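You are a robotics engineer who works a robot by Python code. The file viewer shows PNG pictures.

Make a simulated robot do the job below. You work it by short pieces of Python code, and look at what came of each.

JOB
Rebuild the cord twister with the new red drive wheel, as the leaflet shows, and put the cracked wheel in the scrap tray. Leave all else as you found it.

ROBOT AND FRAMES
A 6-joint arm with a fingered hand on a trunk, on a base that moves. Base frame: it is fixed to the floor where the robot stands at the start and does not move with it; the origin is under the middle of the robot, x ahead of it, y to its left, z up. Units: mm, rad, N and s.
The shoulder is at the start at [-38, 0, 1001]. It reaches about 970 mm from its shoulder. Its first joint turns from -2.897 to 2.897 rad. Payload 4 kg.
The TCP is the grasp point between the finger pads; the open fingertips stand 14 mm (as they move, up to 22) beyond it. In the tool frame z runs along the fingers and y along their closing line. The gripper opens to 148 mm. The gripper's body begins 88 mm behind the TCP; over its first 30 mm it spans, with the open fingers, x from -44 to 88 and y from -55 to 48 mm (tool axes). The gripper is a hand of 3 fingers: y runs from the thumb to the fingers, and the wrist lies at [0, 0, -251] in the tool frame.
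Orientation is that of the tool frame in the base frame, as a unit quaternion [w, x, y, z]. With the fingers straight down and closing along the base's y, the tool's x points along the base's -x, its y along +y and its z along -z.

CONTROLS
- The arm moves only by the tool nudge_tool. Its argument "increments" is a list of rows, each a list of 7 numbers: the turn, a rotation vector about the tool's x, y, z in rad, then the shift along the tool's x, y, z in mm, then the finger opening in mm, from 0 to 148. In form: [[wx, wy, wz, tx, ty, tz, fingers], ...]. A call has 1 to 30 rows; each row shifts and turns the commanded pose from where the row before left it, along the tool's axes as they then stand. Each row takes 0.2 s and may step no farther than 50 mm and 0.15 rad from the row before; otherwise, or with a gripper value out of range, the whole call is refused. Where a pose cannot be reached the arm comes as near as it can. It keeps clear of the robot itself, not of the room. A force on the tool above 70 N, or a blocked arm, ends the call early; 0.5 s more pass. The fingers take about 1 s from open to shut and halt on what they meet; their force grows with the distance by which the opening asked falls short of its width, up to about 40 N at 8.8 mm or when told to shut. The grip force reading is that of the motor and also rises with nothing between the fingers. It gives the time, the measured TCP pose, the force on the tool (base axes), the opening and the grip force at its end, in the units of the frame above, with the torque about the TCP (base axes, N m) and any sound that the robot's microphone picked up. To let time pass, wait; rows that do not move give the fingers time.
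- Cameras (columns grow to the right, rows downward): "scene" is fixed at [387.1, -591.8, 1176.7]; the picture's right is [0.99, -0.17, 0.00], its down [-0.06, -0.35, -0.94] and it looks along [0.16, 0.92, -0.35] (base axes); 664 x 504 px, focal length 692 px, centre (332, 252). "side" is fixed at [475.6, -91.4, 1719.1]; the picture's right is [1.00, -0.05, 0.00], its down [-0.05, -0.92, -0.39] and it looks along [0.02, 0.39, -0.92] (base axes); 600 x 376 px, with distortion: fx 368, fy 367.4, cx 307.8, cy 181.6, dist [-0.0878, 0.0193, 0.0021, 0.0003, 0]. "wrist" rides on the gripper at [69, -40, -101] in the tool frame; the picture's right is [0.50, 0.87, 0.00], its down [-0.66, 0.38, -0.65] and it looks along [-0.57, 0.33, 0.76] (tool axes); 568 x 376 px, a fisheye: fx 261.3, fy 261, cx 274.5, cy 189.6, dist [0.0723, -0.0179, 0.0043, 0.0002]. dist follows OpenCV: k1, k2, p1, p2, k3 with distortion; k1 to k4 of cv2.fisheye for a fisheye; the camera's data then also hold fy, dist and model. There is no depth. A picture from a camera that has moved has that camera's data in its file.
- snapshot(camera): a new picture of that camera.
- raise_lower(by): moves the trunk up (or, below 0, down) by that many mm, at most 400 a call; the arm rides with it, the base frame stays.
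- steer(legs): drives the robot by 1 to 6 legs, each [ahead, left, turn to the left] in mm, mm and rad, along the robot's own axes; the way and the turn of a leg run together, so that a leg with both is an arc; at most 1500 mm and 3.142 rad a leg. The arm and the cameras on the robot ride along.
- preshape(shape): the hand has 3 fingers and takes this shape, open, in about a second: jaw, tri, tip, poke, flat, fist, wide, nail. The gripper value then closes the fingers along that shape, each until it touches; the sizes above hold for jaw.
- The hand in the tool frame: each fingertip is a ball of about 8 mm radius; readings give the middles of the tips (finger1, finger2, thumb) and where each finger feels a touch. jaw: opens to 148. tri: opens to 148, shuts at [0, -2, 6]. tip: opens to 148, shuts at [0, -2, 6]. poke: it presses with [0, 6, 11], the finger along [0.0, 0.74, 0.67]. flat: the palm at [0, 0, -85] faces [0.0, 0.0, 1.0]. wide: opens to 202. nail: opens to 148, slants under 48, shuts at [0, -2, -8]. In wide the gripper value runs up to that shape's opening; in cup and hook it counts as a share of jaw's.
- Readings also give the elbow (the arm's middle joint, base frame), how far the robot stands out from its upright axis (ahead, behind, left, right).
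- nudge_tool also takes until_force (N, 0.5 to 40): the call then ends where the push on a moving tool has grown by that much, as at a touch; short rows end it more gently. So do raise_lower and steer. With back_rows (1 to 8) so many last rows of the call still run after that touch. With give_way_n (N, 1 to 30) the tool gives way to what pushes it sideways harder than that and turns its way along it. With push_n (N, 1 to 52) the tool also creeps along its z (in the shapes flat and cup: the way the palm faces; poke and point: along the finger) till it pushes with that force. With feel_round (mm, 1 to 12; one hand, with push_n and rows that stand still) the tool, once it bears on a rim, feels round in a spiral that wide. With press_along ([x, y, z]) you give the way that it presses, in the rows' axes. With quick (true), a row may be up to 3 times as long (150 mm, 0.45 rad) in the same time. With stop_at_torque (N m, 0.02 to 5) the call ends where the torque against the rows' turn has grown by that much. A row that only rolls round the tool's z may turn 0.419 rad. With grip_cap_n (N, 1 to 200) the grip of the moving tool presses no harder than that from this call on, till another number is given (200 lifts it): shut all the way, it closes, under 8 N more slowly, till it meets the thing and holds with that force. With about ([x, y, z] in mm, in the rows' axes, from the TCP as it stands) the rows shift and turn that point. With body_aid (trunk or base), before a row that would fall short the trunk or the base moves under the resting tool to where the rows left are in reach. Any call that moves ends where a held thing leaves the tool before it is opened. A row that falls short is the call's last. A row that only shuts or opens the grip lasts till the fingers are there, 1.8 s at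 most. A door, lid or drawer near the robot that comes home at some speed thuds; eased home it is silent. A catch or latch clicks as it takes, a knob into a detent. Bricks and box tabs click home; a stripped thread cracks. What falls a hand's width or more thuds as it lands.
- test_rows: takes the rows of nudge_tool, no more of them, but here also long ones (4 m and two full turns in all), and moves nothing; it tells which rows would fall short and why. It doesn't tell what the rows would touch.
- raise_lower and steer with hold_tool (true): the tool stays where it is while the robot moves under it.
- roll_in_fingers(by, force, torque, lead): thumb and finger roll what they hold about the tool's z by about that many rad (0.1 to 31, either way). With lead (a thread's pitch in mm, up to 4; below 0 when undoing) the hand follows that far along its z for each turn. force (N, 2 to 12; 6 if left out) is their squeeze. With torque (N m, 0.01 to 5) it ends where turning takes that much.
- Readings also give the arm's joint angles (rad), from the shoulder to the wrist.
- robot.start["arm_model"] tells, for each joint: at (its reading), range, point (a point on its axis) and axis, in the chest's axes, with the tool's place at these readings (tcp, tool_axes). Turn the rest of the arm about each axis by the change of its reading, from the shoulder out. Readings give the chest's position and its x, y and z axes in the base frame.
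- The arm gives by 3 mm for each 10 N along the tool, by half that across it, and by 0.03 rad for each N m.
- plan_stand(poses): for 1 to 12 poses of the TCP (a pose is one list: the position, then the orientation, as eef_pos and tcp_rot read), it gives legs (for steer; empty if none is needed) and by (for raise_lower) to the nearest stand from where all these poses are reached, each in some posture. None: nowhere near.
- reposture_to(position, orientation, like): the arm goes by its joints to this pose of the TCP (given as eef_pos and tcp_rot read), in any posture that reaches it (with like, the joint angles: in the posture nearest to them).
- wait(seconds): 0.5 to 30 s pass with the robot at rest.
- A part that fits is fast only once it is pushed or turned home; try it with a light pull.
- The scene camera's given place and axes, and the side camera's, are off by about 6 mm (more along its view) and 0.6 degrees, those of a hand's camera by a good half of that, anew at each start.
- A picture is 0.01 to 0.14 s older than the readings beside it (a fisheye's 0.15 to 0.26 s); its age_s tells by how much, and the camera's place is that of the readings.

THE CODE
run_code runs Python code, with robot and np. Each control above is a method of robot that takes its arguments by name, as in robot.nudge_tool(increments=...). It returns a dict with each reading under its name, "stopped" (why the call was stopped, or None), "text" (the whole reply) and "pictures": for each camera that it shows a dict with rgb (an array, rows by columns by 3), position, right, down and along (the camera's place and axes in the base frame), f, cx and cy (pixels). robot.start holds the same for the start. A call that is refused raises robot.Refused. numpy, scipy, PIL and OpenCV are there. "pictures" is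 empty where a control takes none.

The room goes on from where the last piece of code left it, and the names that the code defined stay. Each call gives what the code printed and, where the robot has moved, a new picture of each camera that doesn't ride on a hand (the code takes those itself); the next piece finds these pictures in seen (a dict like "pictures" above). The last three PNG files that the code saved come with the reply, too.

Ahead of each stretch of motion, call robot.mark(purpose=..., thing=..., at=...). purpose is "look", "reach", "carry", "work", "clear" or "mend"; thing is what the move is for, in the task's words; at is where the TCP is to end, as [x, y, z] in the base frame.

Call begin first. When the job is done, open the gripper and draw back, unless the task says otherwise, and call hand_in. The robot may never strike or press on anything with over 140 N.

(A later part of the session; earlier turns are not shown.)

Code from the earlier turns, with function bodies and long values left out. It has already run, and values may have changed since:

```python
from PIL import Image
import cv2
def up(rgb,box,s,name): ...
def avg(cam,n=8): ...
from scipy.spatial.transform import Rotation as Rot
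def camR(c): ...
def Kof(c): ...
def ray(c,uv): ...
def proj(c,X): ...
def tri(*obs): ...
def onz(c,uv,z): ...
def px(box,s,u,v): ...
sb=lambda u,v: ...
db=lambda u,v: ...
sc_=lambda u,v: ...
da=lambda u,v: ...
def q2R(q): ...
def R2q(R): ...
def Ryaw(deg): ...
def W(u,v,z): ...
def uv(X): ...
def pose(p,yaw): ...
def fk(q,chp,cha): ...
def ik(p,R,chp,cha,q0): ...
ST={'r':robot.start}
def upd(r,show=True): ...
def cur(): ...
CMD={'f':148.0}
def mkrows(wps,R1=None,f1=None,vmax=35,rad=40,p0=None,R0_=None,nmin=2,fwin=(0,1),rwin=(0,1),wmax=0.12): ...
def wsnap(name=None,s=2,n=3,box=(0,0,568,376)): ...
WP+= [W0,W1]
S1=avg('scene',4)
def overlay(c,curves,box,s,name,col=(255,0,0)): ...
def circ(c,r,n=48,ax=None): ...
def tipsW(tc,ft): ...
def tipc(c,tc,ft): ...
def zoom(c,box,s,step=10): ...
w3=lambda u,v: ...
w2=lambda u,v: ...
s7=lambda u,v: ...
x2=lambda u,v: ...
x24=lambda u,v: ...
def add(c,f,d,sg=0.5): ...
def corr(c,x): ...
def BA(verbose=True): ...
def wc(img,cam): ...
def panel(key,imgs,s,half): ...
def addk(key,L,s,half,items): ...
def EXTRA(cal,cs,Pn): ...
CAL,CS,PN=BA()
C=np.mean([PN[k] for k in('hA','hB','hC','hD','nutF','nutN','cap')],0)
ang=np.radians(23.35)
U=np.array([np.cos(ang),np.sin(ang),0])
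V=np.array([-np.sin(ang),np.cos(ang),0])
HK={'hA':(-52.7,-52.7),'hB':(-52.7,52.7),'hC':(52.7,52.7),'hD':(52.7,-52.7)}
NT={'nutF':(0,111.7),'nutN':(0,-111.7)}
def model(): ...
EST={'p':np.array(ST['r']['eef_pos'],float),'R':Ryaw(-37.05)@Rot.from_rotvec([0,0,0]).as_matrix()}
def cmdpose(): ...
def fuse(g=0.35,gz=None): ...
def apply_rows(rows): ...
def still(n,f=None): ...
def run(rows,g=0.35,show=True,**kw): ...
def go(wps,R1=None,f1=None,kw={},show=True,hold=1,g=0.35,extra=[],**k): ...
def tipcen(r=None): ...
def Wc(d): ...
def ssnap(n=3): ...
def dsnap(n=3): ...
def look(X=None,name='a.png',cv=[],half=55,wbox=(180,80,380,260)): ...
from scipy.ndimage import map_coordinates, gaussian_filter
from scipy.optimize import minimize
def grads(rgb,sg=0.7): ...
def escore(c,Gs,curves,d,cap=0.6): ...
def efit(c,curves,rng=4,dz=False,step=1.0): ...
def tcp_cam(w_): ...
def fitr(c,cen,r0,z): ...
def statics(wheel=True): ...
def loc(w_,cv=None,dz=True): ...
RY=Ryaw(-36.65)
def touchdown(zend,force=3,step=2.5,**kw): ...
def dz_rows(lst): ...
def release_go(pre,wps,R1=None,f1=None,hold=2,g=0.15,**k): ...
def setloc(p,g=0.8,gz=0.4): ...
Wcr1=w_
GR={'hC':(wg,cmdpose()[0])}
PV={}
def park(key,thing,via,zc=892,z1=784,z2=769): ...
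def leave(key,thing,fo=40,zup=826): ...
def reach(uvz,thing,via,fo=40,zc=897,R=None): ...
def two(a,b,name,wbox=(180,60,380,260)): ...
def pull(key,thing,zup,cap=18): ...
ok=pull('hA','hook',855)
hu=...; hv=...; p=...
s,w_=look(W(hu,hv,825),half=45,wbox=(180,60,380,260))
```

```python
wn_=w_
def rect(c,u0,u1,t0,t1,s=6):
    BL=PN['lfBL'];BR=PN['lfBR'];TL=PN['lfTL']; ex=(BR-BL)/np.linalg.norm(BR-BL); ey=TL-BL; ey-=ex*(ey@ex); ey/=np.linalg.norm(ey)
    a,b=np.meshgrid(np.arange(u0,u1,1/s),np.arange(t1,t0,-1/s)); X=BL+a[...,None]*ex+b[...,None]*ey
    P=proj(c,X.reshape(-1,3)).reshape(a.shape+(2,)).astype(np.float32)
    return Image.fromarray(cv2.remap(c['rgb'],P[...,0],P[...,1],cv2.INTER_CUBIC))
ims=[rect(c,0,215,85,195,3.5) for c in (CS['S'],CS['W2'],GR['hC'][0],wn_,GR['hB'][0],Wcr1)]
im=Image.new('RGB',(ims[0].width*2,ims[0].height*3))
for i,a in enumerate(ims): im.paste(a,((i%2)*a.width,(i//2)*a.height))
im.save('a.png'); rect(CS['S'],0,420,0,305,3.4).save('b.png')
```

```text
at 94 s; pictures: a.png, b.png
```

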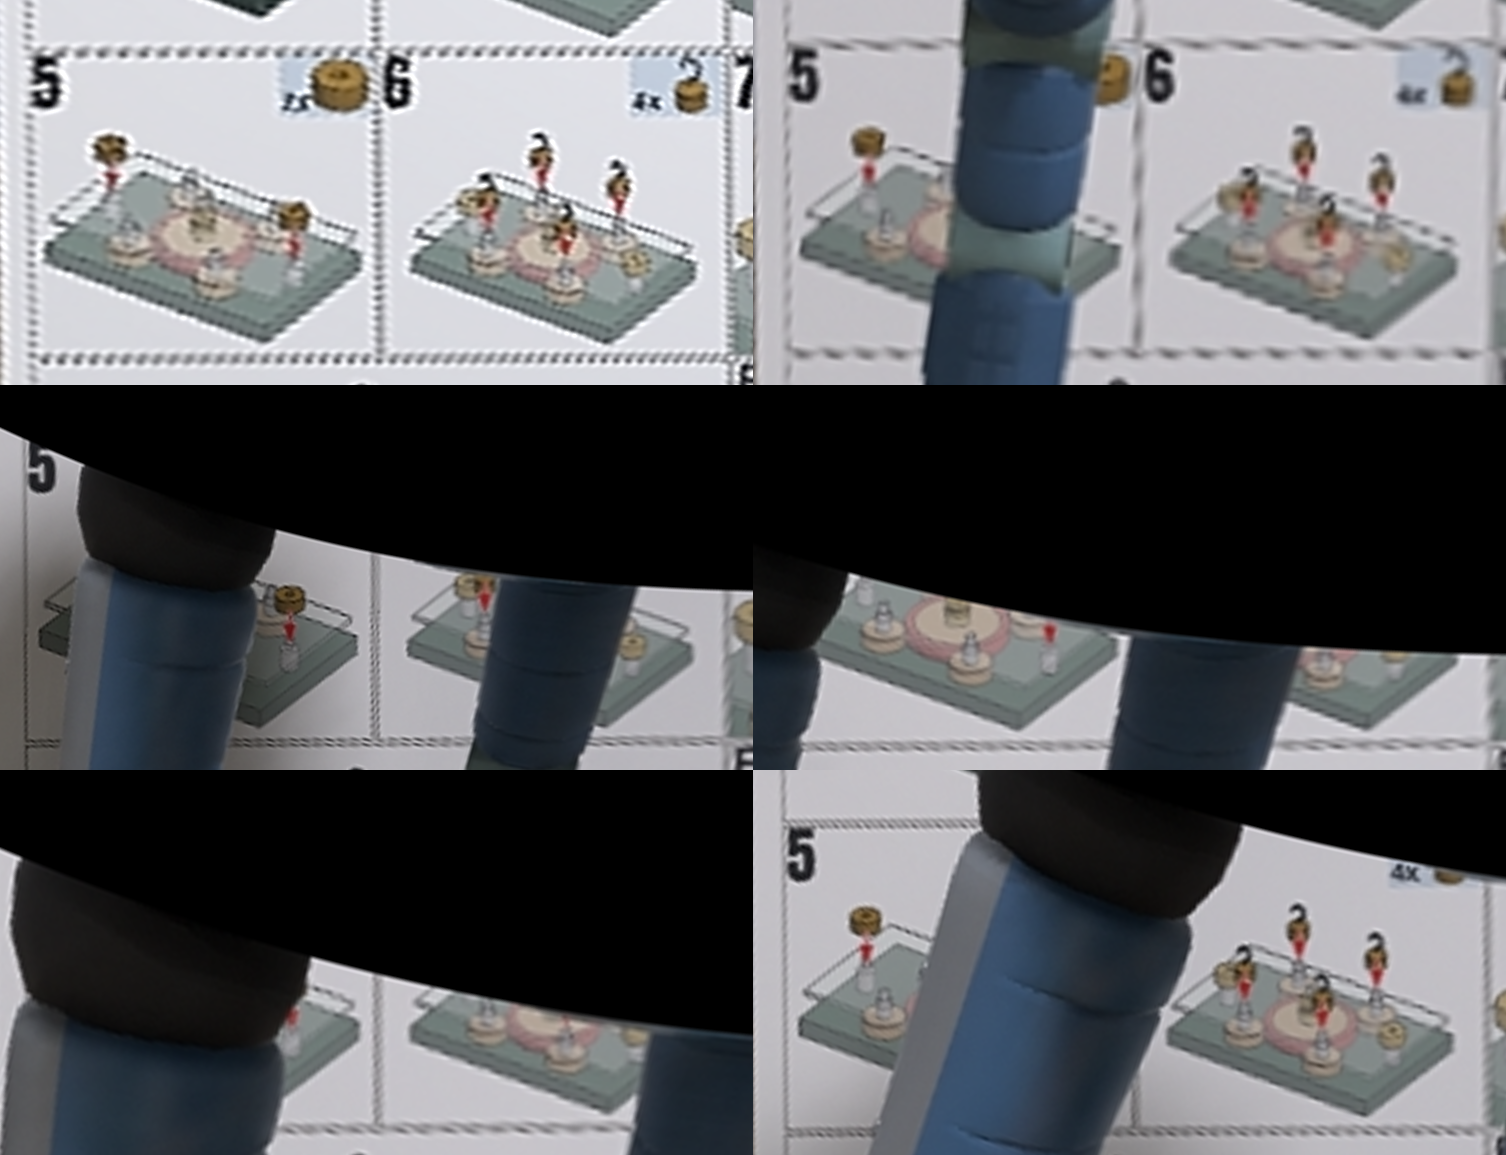

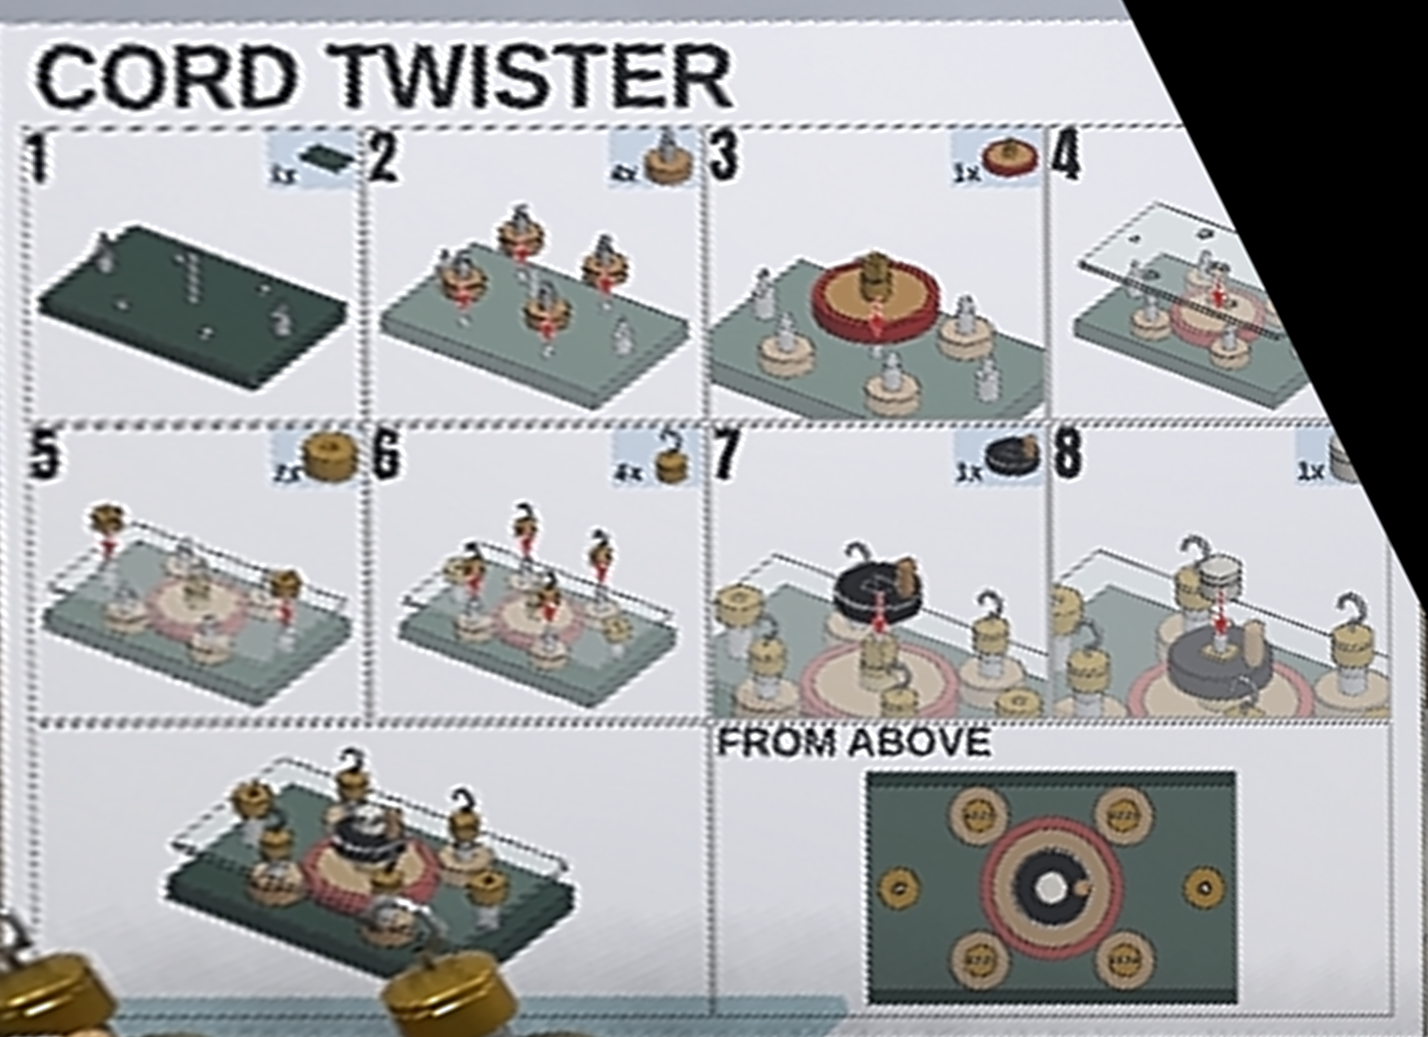

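```python
EST['p']=W(0,111.7,826.5)
r=go([W(hu,hv,852)],None,0,vmax=4,g=0.0,hold=0,kw=dict(until_force=23,grip_cap_n=24))
s,w_=look(W(hu,hv,825),half=45,wbox=(180,60,380,260))
```

```text
t 95.7 pos [471.0, 170.0, 844.9] uv [ -1.38 111.09 844.9 ] rv [  0.     0.   -36.83] F [-0.5, 0.9, 0.0] T [0.01, -0.04, -0.01] open 15.3 gf 24.0 stop stopped in row 7: the held thing left the tool; the commanded pose is now the measured one
    fingertips: [[7.2, 3.0, -0.7], [-5.1, 5.3, 0.5], [0.1, -5.6, 0.9]] | joints allow a turn about the tool's z of: [3.491, -2.269] | stopped in row 7: the held thing left the tool; the commanded pose is now the measured one
    read-cmd [-1.02 -1.11 -7.1 ] rows 8
at 96 s; pictures: scene, side, a.png
```

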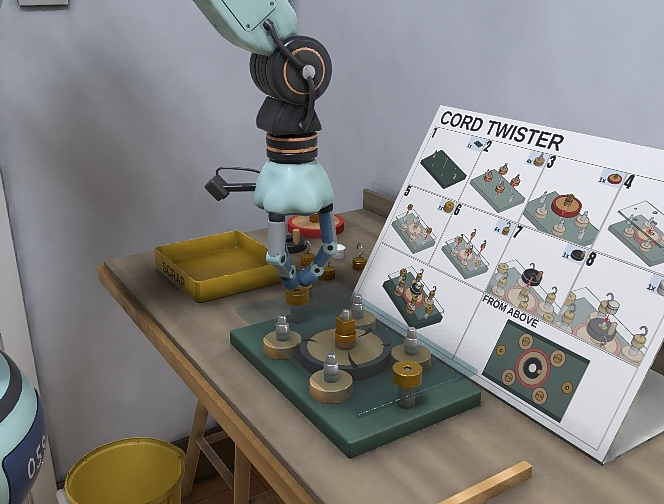

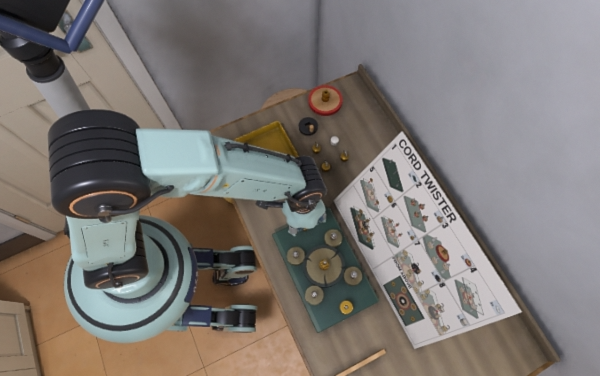

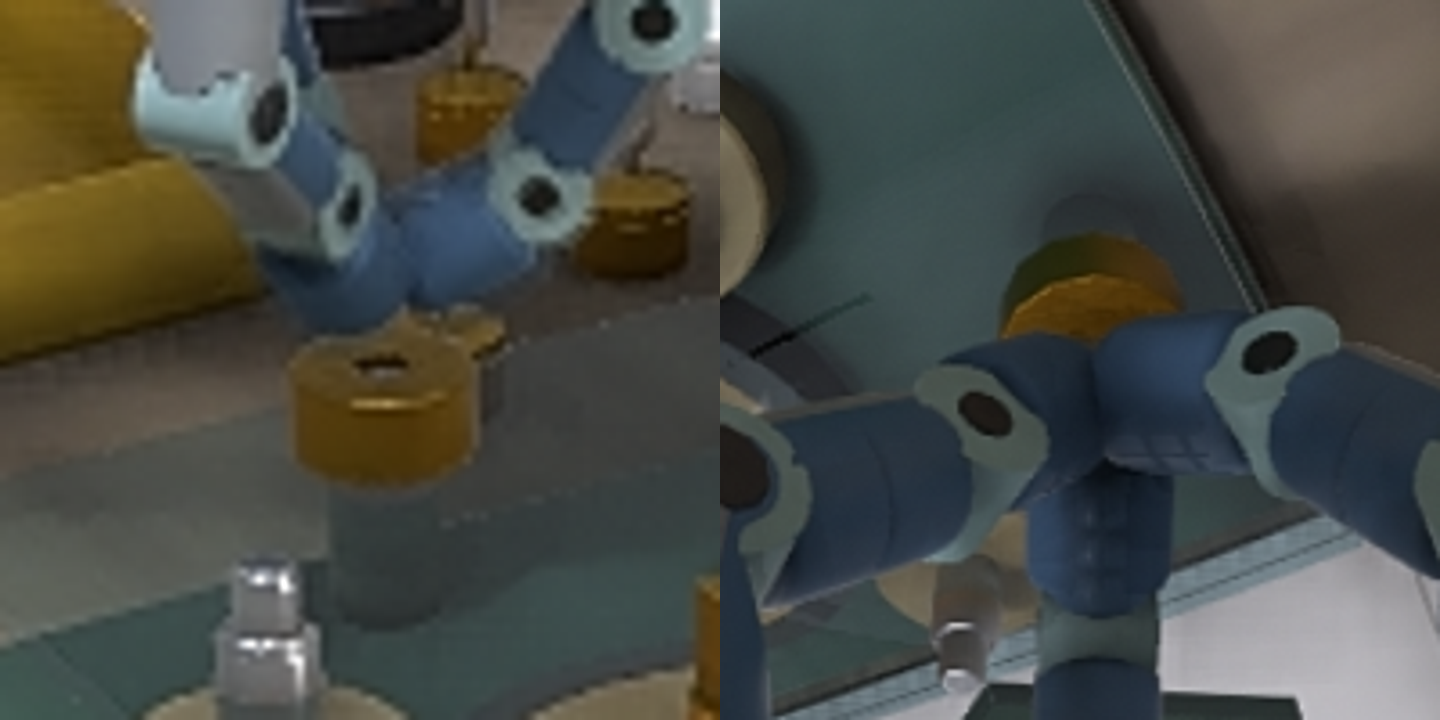

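```python
C0,ang0=C.copy(),ang
def setframe(c,a):
    global C,ang,U,V
    C=np.array([c[0],c[1],0.]); ang=a; U=np.array([np.cos(a),np.sin(a),0]); V=np.array([-np.sin(a),np.cos(a),0])
def Wf(fr,P):
    P=np.atleast_2d(P); c,s_=np.cos(fr[2]),np.sin(fr[2]); return np.stack([fr[0]+c*P[:,0]-s_*P[:,1],fr[1]+s_*P[:,0]+c*P[:,1],P[:,2]],1)
def line(a,b,n=60): return np.linspace(np.array(a,float),np.array(b,float),n)
def twcurves():
    cv=[circ((u,v,798),22,80) for u,v in HK.values()]+[circ((u,v,784),22,80) for u,v in HK.values()]
    cv+=[line((-83,-130,765),(-83,130,765),200),line((-80,-134,765),(80,-134,765),160),line((83,-134,780),(83,-134,767),20),line((-83,134,780),(-83,134,767),20)]
    return cv
def twfit(c,fr0):
    Gs=grads(c['rgb']); cv=twcurves()
    f=lambda x:-escore(c,Gs,[Wf((fr0[0]+x[0],fr0[1]+x[1],fr0[2]+x[2]/100),k) for k in cv],np.zeros(3))
    best=min(((f([a,b,t]),a,b,t) for a in(-2,-1,0,1,2) for b in(-3,-1.5,0,1.5,3) for t in(-1.5,0,1.5)))
    x0=np.array(best[1:],float); s=minimize(f,x0,method='Nelder-Mead',options=dict(initial_simplex=np.vstack([x0,x0+0.6*np.eye(3)]),xatol=.02,fatol=1e-6))
    return np.array([s.x[0],s.x[1],np.degrees(s.x[2]/100)]),-s.fun
FR0=(C0[0],C0[1],ang0)
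sN=ssnap(6); dN=dsnap(6)
print('scene',twfit(CS['S'],FR0),twfit(wc(S1,CS['S']),FR0),twfit(sN,FR0)); print('side',twfit(CS['D'],FR0),twfit(dN,FR0))
a=np.array(zoom(CS['S'],(220,270,490,465),5)).astype(int); b=np.array(zoom(sN,(220,270,490,465),5)).astype(int)
Image.fromarray(np.clip(128+2*(b-a),0,255).astype(np.uint8)).save('a.png')
```

```text
scene (array([-0.43, -0.6 , -0.01]), np.float64(0.8327276350642907)) (array([-0.43, -0.6 , -0.01]), np.float64(0.8329854044416011)) (array([-0.  ,  0.17, -0.61]), np.float64(0.860624201069052))
side (array([-0.32, -0.49,  0.7 ]), np.float64(0.8626042081778396)) (array([ 0.54,  0.56, -0.05]), np.float64(0.8613428900552874))
at 96 s; pictures: a.png
```

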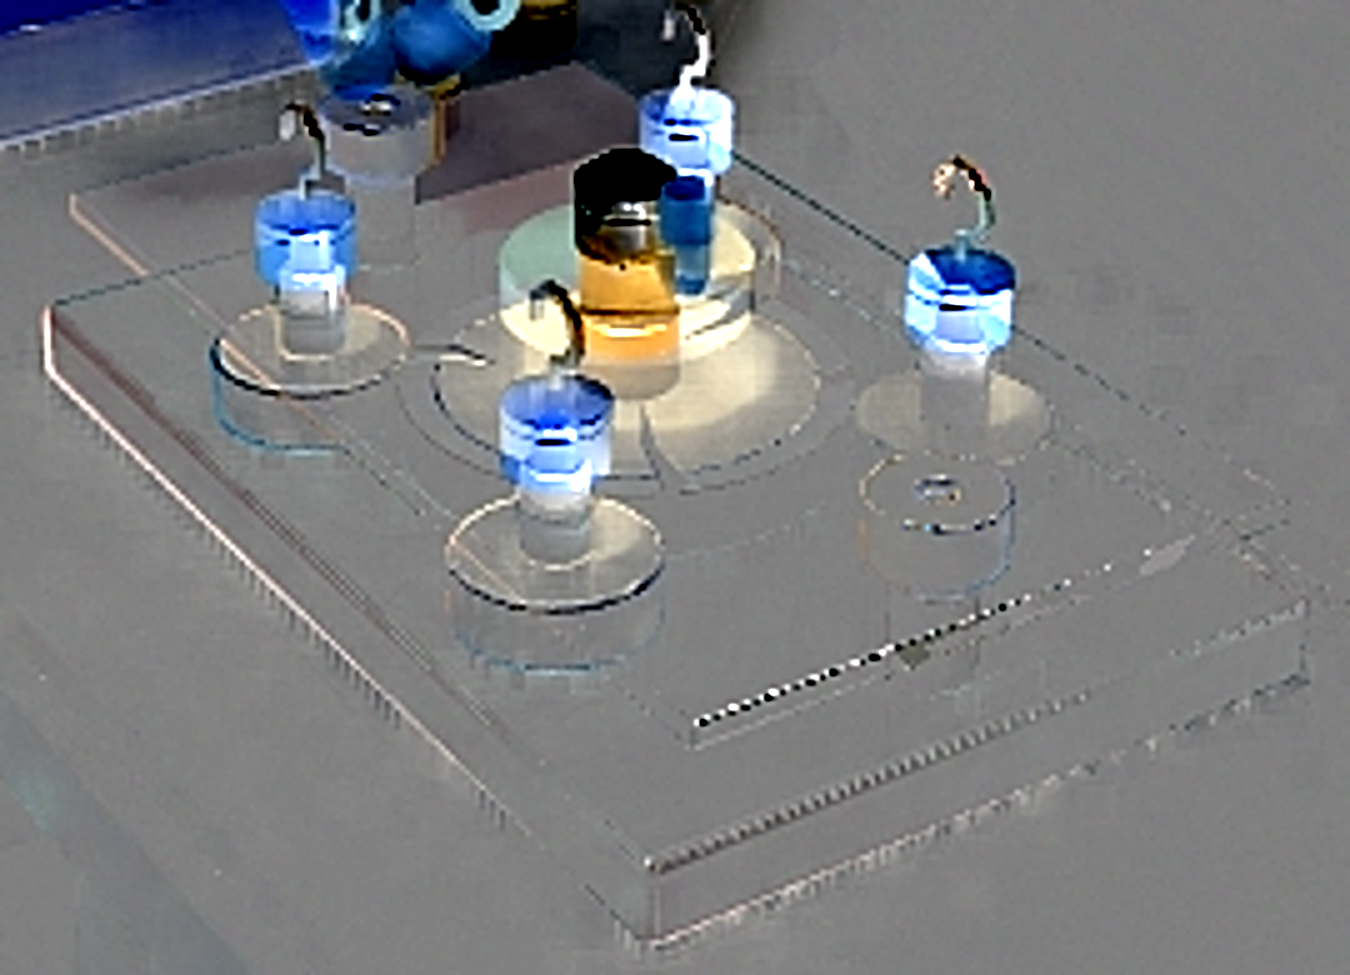

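```python
setframe(C0[:2]+np.array([0.55,0.85]),ang0+np.radians(-0.63))
p=loc(w_); EST['p']=0.6*p+0.4*cur()[0]; EST['R']=Ryaw(-36.7)
robot.mark(purpose='mend',thing='brass nut',at=W(hu,hv,825).tolist())
r=upd(robot.preshape(shape='tip')); CMD['f']=148.
go([W(hu,hv,842),W(hu,hv,825)],RY,44,vmax=6,g=0,hold=2,fwin=(0,.55),nmin=7)
s,w_=look(W(hu,hv,825),half=45,wbox=(180,60,380,260),cv=[circ(W(hu,hv,824.7),14.5)]); p=loc(w_)
```

```text
loc [ -1.22 111.31 844.43] score 0.6 read [ -3.44 110.49 844.9 ] cam [ -1.89 111.38 844.34] cmd [ -2.75 110.81 844.9 ]
t 97.0 pos [470.7, 170.0, 844.9] uv [ -3.71 110.61 844.9 ] rv [  0.     0.   -36.83] F [-0.5, 0.2, -0.3] T [0.0, 0.01, -0.02] open 140.8 gf 0.0 stop None
    fingertips: [[68.6, 40.6, 7.3], [-67.7, 38.8, 8.0], [0.0, -79.6, 7.3]]
t 99.4 pos [472.5, 173.5, 825.7] uv [ -0.7  113.14 825.7 ] rv [  0.     0.   -36.83] F [-1.0, -0.6, -0.3] T [-0.01, 0.0, -0.02] open 42.8 gf 0.0 stop None
    mean force: [0.19, 0.27, -0.08] | fingertips: [[21.2, 11.2, 3.4], [-20.5, 11.8, 3.5], [-0.1, -28.0, 5.1]] | joints allow a turn about the tool's z of: [3.491, -2.443]
    read-cmd [-1.2   1.06  0.7 ] rows 9
   loc [  0.68 112.67 825.04] score 0.62 read [ -0.7  113.14 825.7 ] cam [  0.73 113.39 825.92] cmd [  0.  111.7 825. ]
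at 99 s; pictures: scene, side, a.png
```

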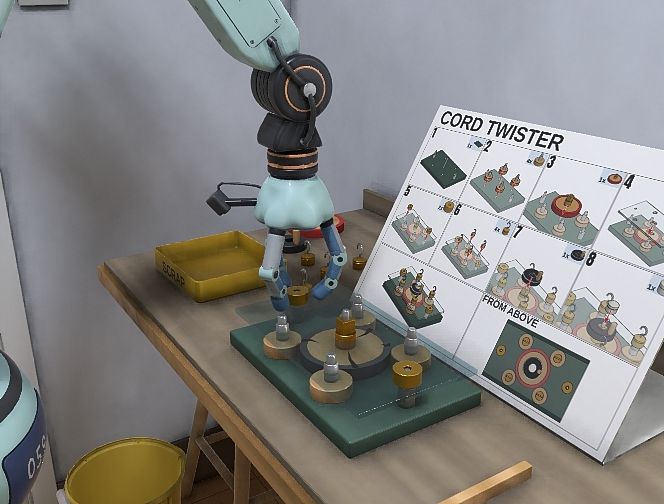

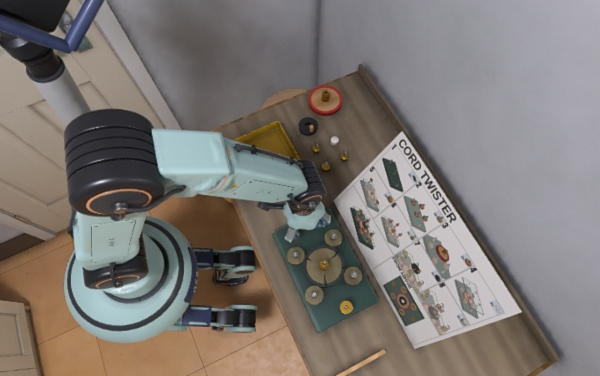

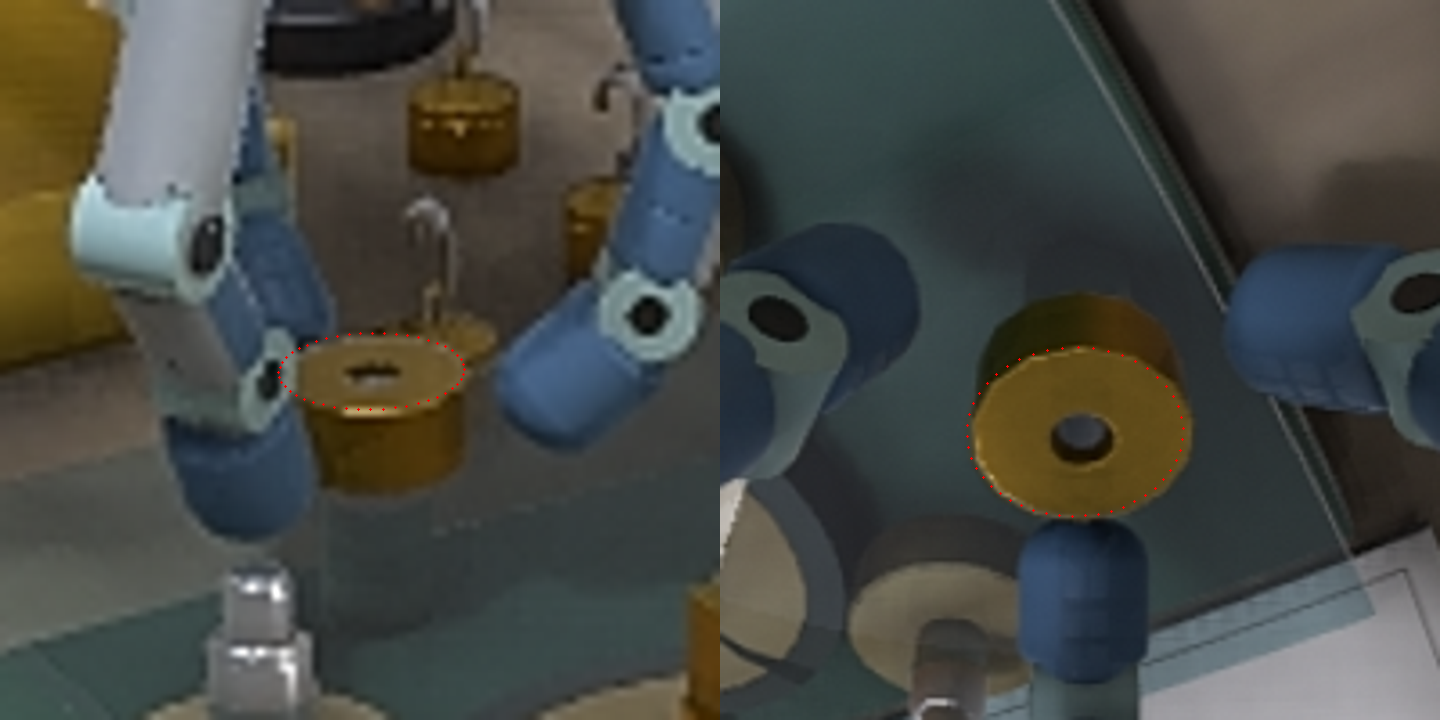

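```python
robot.mark(purpose='work',thing='brass nut',at=W(hu,hv,827).tolist())
Sn0=s
r=robot.roll_in_fingers(by=-6.28,force=8,torque=0.5,lead=-1.5); upd(r); print(r['text'])
s,w_=look(W(hu,hv,825),half=45,wbox=(180,60,380,260),cv=[circ(W(hu,hv,824.7),14.5)])
```

```text
t 133.4 pos [472.3, 172.6, 826.5] uv [ -1.23 112.39 826.5 ] rv [  0.58  -0.12 -37.34] F [-0.2, 1.0, -0.2] T [0.02, 0.0, 0.04] open 38.0 gf 0.0 stop None
    mean force: [-0.24, 0.06, 0.17] | fingertips: [[23.4, 13.9, 6.4], [-24.6, 13.7, 6.4], [0.2, -28.3, 6.0]] | fingers rolled: -6.283 | strokes: 4
t: 133.4
eef_pos: [472.3, 172.6, 826.5]
tcp_rot: [0.001, 0.32, 0.947, 0.005]
wrist_force: [-0.2, 1.0, -0.2]
mean force: [-0.24, 0.06, 0.17]
torque: [0.02, 0.0, 0.04]
opening: 38.0
gripper_force: 0.0
shape: tip
fingertips: [[23.4, 13.9, 6.4], [-24.6, 13.7, 6.4], [0.2, -28.3, 6.0]]
joint angles: [-0.257, 0.161, 0.0, 2.178, -0.077, 0.606, -0.606]
elbow: [253.4, 98.9, 1338.5]
trunk travel left (down, up): [-150.0, 167.0]
robot x, y, heading: [127.0, 78.0, 0.001]
stands out: [414.0, 316.0, 410.0, 260.0]
chest position: [59.3, 76.0, 1008.0]
chest axes: [[0.9806, -0.0002, -0.196], [0.0002, 1.0, 0.0], [0.196, 0.0, 0.9806]]
fingers rolled: -6.283
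strokes: 4
at 133 s; pictures: scene, side, a.png
```

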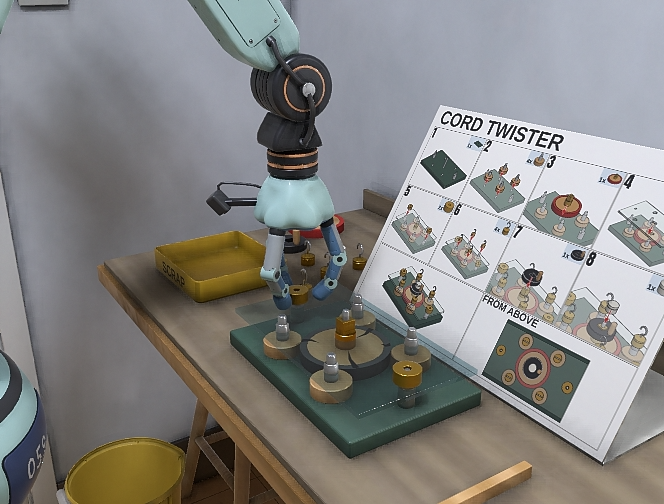

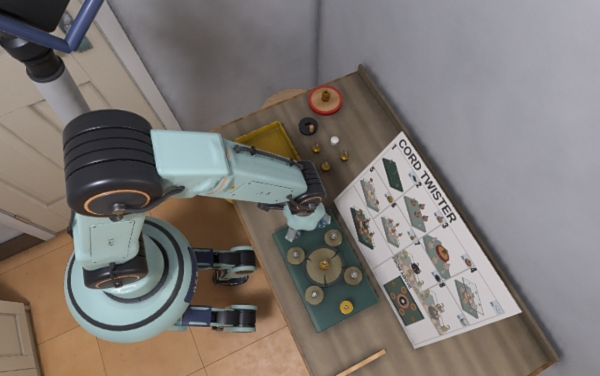

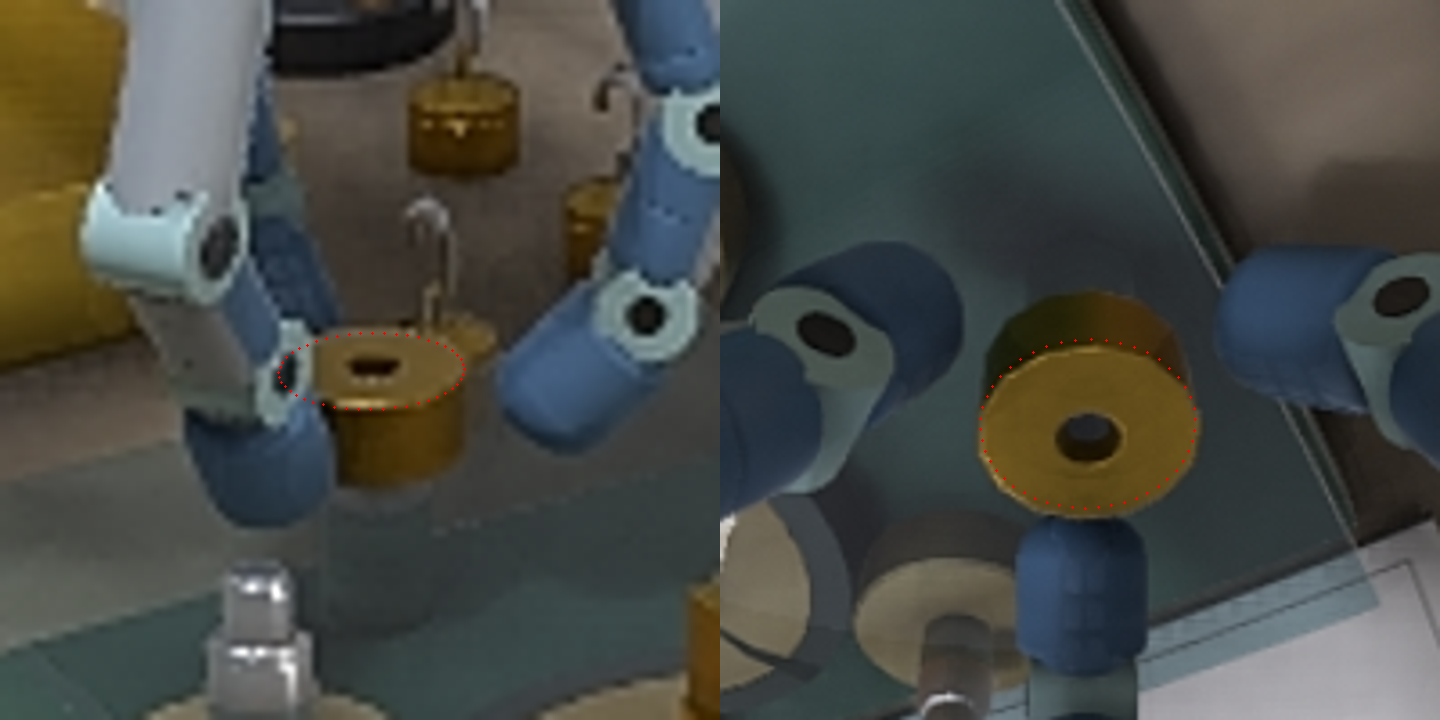

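```python
def shift(a,b,box,rng=6):
    A=a['rgb'].astype(np.float32);B_=b['rgb'].astype(np.float32); ys,xs=np.mgrid[box[1]:box[3],box[0]:box[2]]
    Ta=A[box[1]:box[3],box[0]:box[2]]
    def f(d):
        T=np.stack([map_coordinates(B_[...,k],[ys+d[1],xs+d[0]],order=1) for k in range(3)],-1)
        x=T-T.mean((0,1));y=Ta-Ta.mean((0,1)); return -(x*y).sum()/np.sqrt((x*x).sum()*(y*y).sum())
    b0=min((f((x,y)),x,y) for x in np.arange(-2,2.1,1) for y in np.arange(-rng,rng+.1,1)); x0=np.array(b0[1:])
    s=minimize(f,x0,method='Nelder-Mead',options=dict(initial_simplex=np.vstack([x0,x0+0.4*np.eye(2)]))); return s.x,-s.fun
m=proj(s,W(hu,hv,817))[0]; print(m, proj(s,W(hu,hv,818))[0]-m)
print(shift(Sn0,s,(294,286,310,309)), shift(Sn0,s,(294,298,308,309)))
a=zoom(Sn0,(275,275,320,320),14);b=zoom(s,(275,275,320,320),14); im=Image.new('RGB',(1260,630)); im.paste(a,(0,0)); im.paste(b,(630,0)); im.save('a.png')
two(WP[-2],WP[-1],'b.png',wbox=(240,135,330,215))
im=Image.open('b.png'); im.resize((im.width*2,im.height*2),Image.BICUBIC).save('b.png')
```

```text
[296.09 295.45] [-0.01 -0.73]
(array([ 0.25, -0.85]), np.float64(0.9040296673774719)) (array([ 0.18, -0.63]), np.float64(0.9644120335578918))
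at 133 s; pictures: a.png, b.png
```

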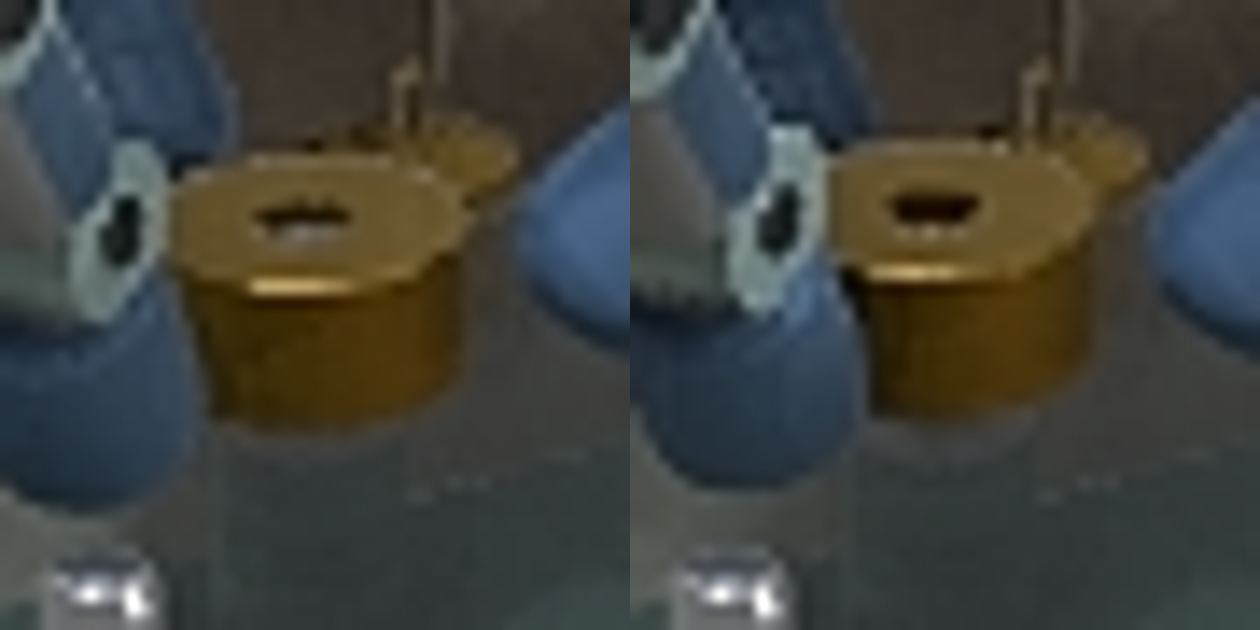

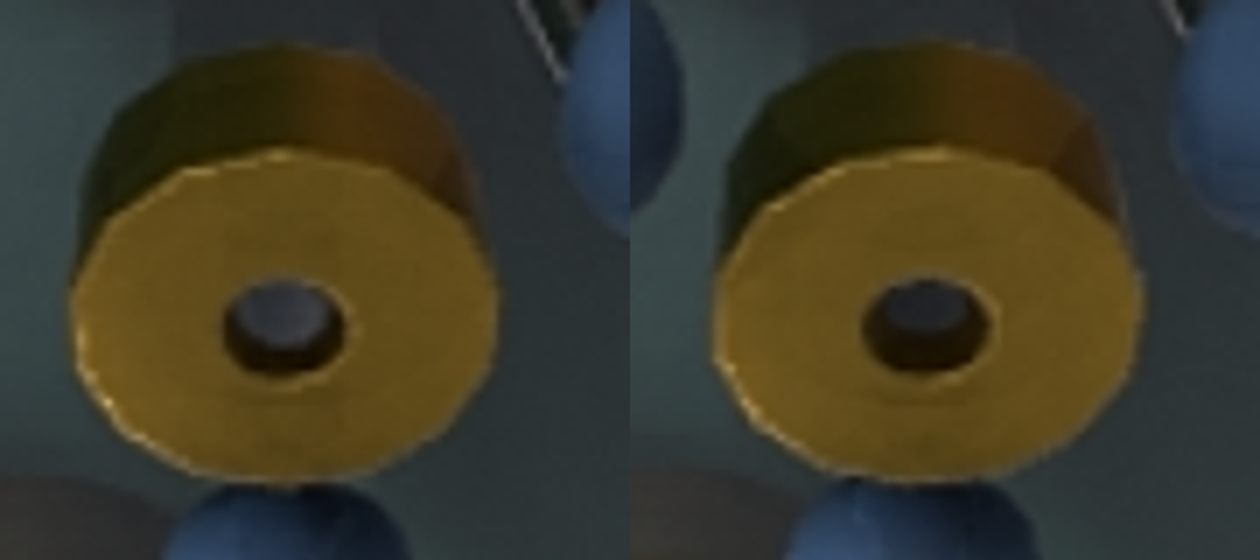

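```python
p=loc(w_); EST['p']=0.7*p+0.3*W(0,111.7,826.5); EST['R']=Rot.from_rotvec(np.radians([0.3,-0.05,0])).as_matrix()@Ryaw(-37.2)
YAW=[-37.2]; PITCH=1.25
def twist_rows(dth,ptarget,f,n=None):
    # turn about the tool's z by dth; ends at ptarget with the tool upright
    p,R=cmdpose(); rows=[]
    n=n or max(2,int(np.ceil(abs(dth)/0.415))); 
    d=(np.array(ptarget)-p)/n
    for i in range(n):
        rows.append([0,0,float(dth/n),*map(float,R.T@d),float(f)]); R=R@Rot.from_rotvec([0,0,dth/n]).as_matrix()
    return rows
NZ={'z':824.7+1.25}
go([W(hu,hv,826)],Ryaw(-37.2),36,hold=0,extra=still(3,0),g=0,kw=dict(grip_cap_n=10)); print(tipcen())
wa=Wc(wsnap())
rows=twist_rows(-2.2,W(hu,hv,826+0.44+1.0),0)
try:
    print(robot.test_rows(increments=rows)['text'])
except Exception as e: print('ERR',e)
```

```text
   loc [  0.62 111.7  826.21] score 0.66 read [ -1.23 112.39 826.5 ] cam [  0.23 111.61 827.15] cmd [  0.  111.7 825. ]
t 135.1 pos [471.5, 173.4, 827.5] uv [ -1.66 113.44 827.5 ] rv [  0.58  -0.12 -37.34] F [0.0, 0.2, -0.1] T [0.0, -0.03, 0.02] open 24.9 gf 6.3 stop None
    mean force: [0.22, 0.42, 0.23] | fingertips: [[15.8, 9.0, 6.1], [-17.8, 11.1, 6.0], [0.1, -18.3, 6.5]] | touch: [[11.2, 7.9, 6.7], [-14.1, 8.0, 6.0], [-2.4, -14.2, 6.6]] | joints allow a turn about the tool's z of: [3.491, -2.443]
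    read-cmd [-2.2   0.96  1.5 ] rows 5
(array([-1.58,  0.83, 19.2 ]), array([ -0.11, 112.52, 821.31]))
every row is in reach
fingertips at the last pose, as now bent (base frame): [[463.0, 156.0, 822.0], [461.0, 190.0, 822.0], [491.0, 172.0, 822.0]]
at 135 s; pictures: scene, side
```

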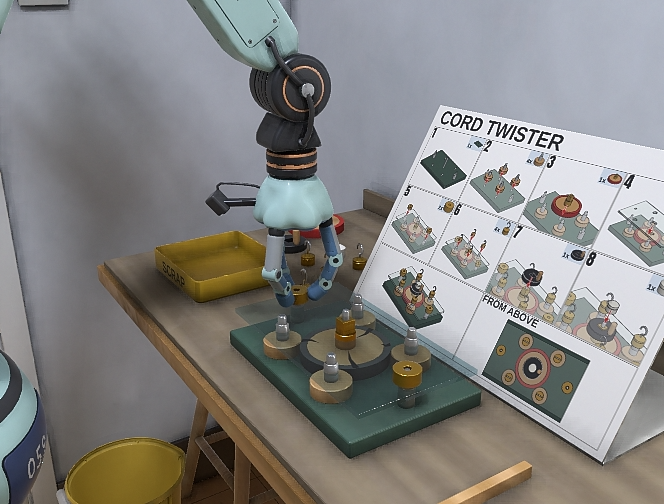

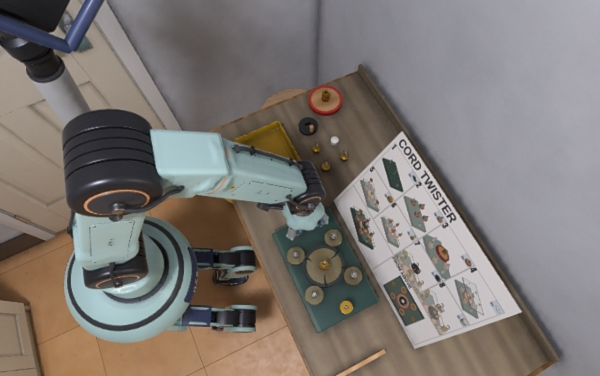

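```python
r=run(rows+still(3,0),g=0,grip_cap_n=10); print(r['joint angles']); TURN={'nutF':6.283+2.2}
s,w_=look(W(hu,hv,825),half=45,wbox=(180,60,380,260),cv=[circ(W(hu,hv,824.7+1.69),14.5)]); p=loc(w_); wb=w_
```

```text
t 137.0 pos [473.8, 169.9, 826.9] uv [ -0.89 109.32 826.9 ] rv [ 0.   -0.38 89.19] F [1.5, -3.2, 0.8] T [-0.02, 0.01, -0.01] open 25.2 gf 10.4 stop None
    mean force: [2.88, -2.69, 0.45] | fingertips: [[15.9, 8.2, 4.4], [-18.3, 9.8, 5.1], [0.1, -20.4, 6.2]] | touch: [[10.6, 7.1, 5.1], [-13.4, 6.0, 3.8], [-1.6, -14.7, 6.4]] | joints allow a turn about the tool's z of: [5.76, -0.175]
    read-cmd [ 0.1  -2.54 -0.54] rows 9
[-0.257, 0.161, 0.0, 2.178, -0.086, 0.607, -2.805]
   loc [ -0.74 111.35 825.8 ] score 0.33 read [ -0.89 109.32 826.9 ] cam [ -0.85 110.33 825.96] cmd [  0.   111.7  827.44]
at 137 s; pictures: scene, side, a.png
```

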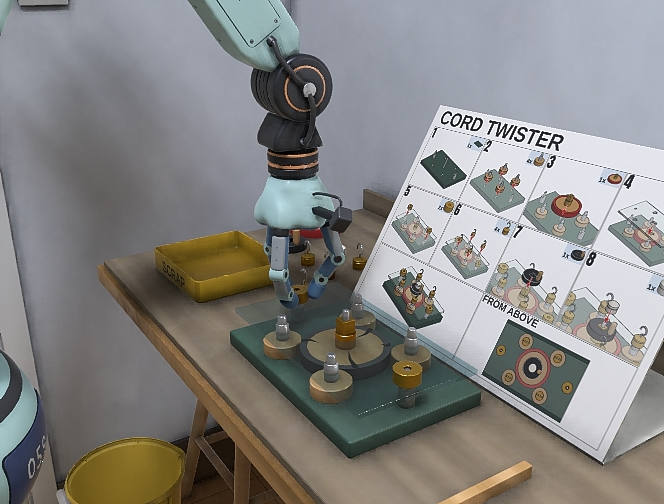

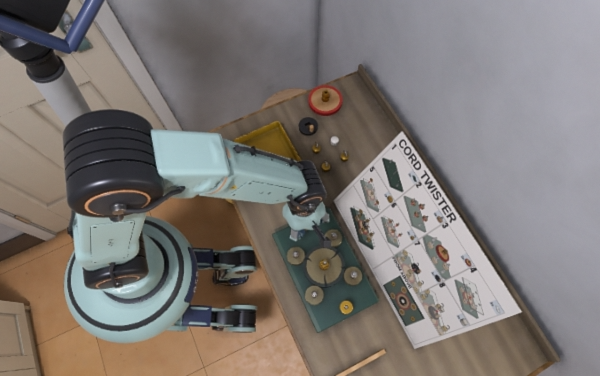

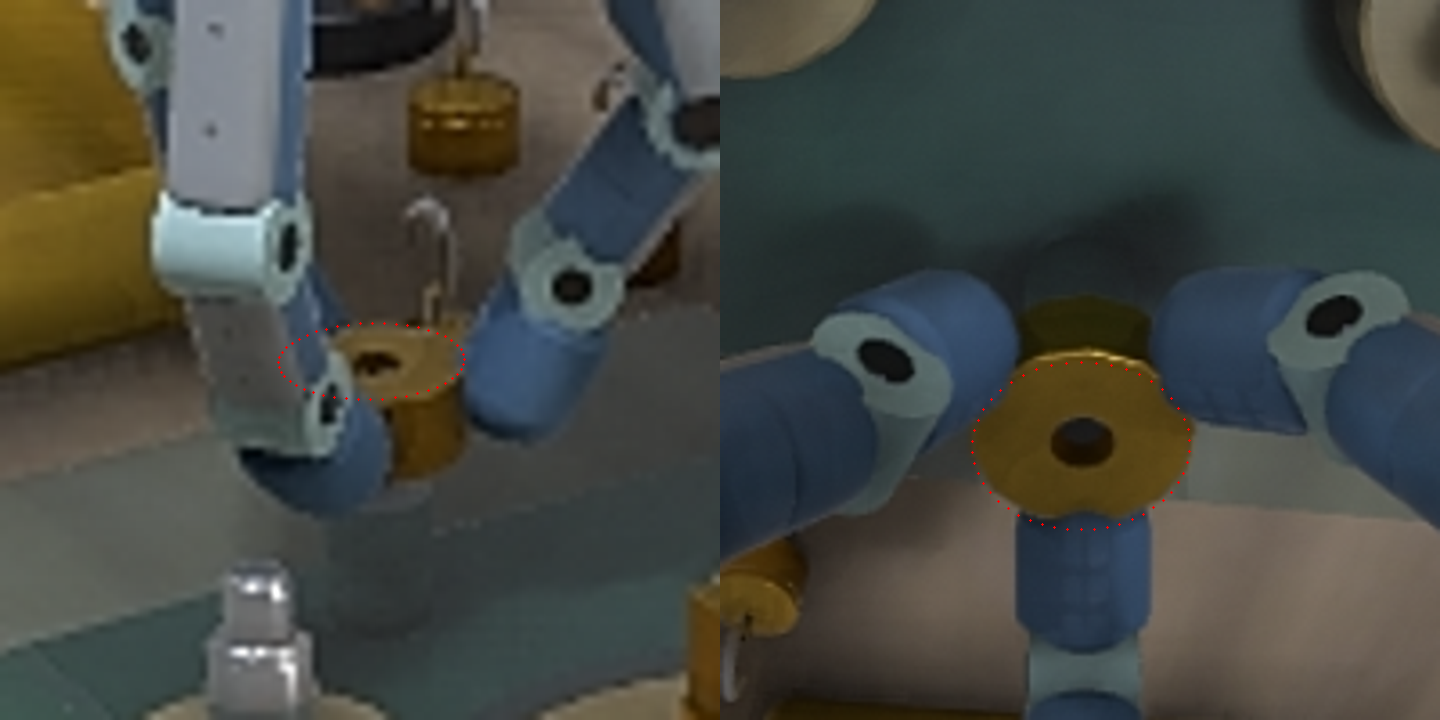

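```python
OFF={'nutF':np.array([0.35,-0.35,0]),'nutN':np.zeros(3)}
def rise(k): return TURN[k]/2/np.pi*PITCH
def nutpos(k,z): return W(*NT[k],z)+OFF[k]
def meanF(r): return np.array(r.get('mean force',r['wrist_force']))
def regrip(k,dth,zg=825.3,fo=38):
    rows=still(1,fo)+twist_rows(dth,nutpos(k,zg+rise(k)),fo)+still(3,0)
    return run(rows,g=0,grip_cap_n=10,show=False)
def undo(k,dth=-5.6,pullmm=2.0,zg=825.3):
    TURN[k]+=-dth
    rows=twist_rows(dth,nutpos(k,zg+rise(k)+0.3),0)
    rows+=[[0,0,0,0,0,-pullmm/2,0.]]*2+still(3,0)
    r=run(rows,g=0,show=False)
    print('turns',round(TURN[k]/2/np.pi,2),'rise',round(rise(k),2),'F',meanF(r),'T',r['torque'],'gf',r['gripper_force'],'J7',r['joint angles'][6],'z',r['eef_pos'][2],r['stopped'],[l for l in r['text'].split('\n') if 'heard' in l])
    return r
r=regrip('nutF',5.6); upd(r); print(r['joint angles']); wc1=Wc(wsnap()); 
r=undo('nutF')
s,w_=look(W(hu,hv,825),half=45,wbox=(180,60,380,260),cv=[circ(W(hu,hv,824.7+rise('nutF')),14.5)])
two(wa,wc1,'b.png')
```

```text
t 142.9 pos [472.0, 172.6, 827.4] uv [ -1.51 112.5  827.4 ] rv [ -0.28  -0.28 127.89] F [-0.9, 0.4, 0.4] T [0.04, -0.05, -0.01] open 26.7 gf 6.2 stop None
    mean force: [-0.26, -0.45, 0.42] | fingertips: [[17.7, 10.6, 5.9], [-15.4, 8.9, 5.3], [-0.7, -21.8, 6.4]] | touch: [[13.7, 5.4, 5.9], [-9.9, 5.8, 6.0], [-0.5, -16.6, 6.1]] | joints allow a turn about the tool's z of: [0.175, -5.76]
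[-0.26, 0.159, 0.0, 2.183, -0.087, 0.606, 2.805]
turns 2.24 rise 2.8 F [-0.7   3.49 -4.27] T [0.01, -0.01, -0.03] gf 10.0 J7 -2.806 z 829.1 None []
at 147 s; pictures: scene, side, a.png, b.png
```

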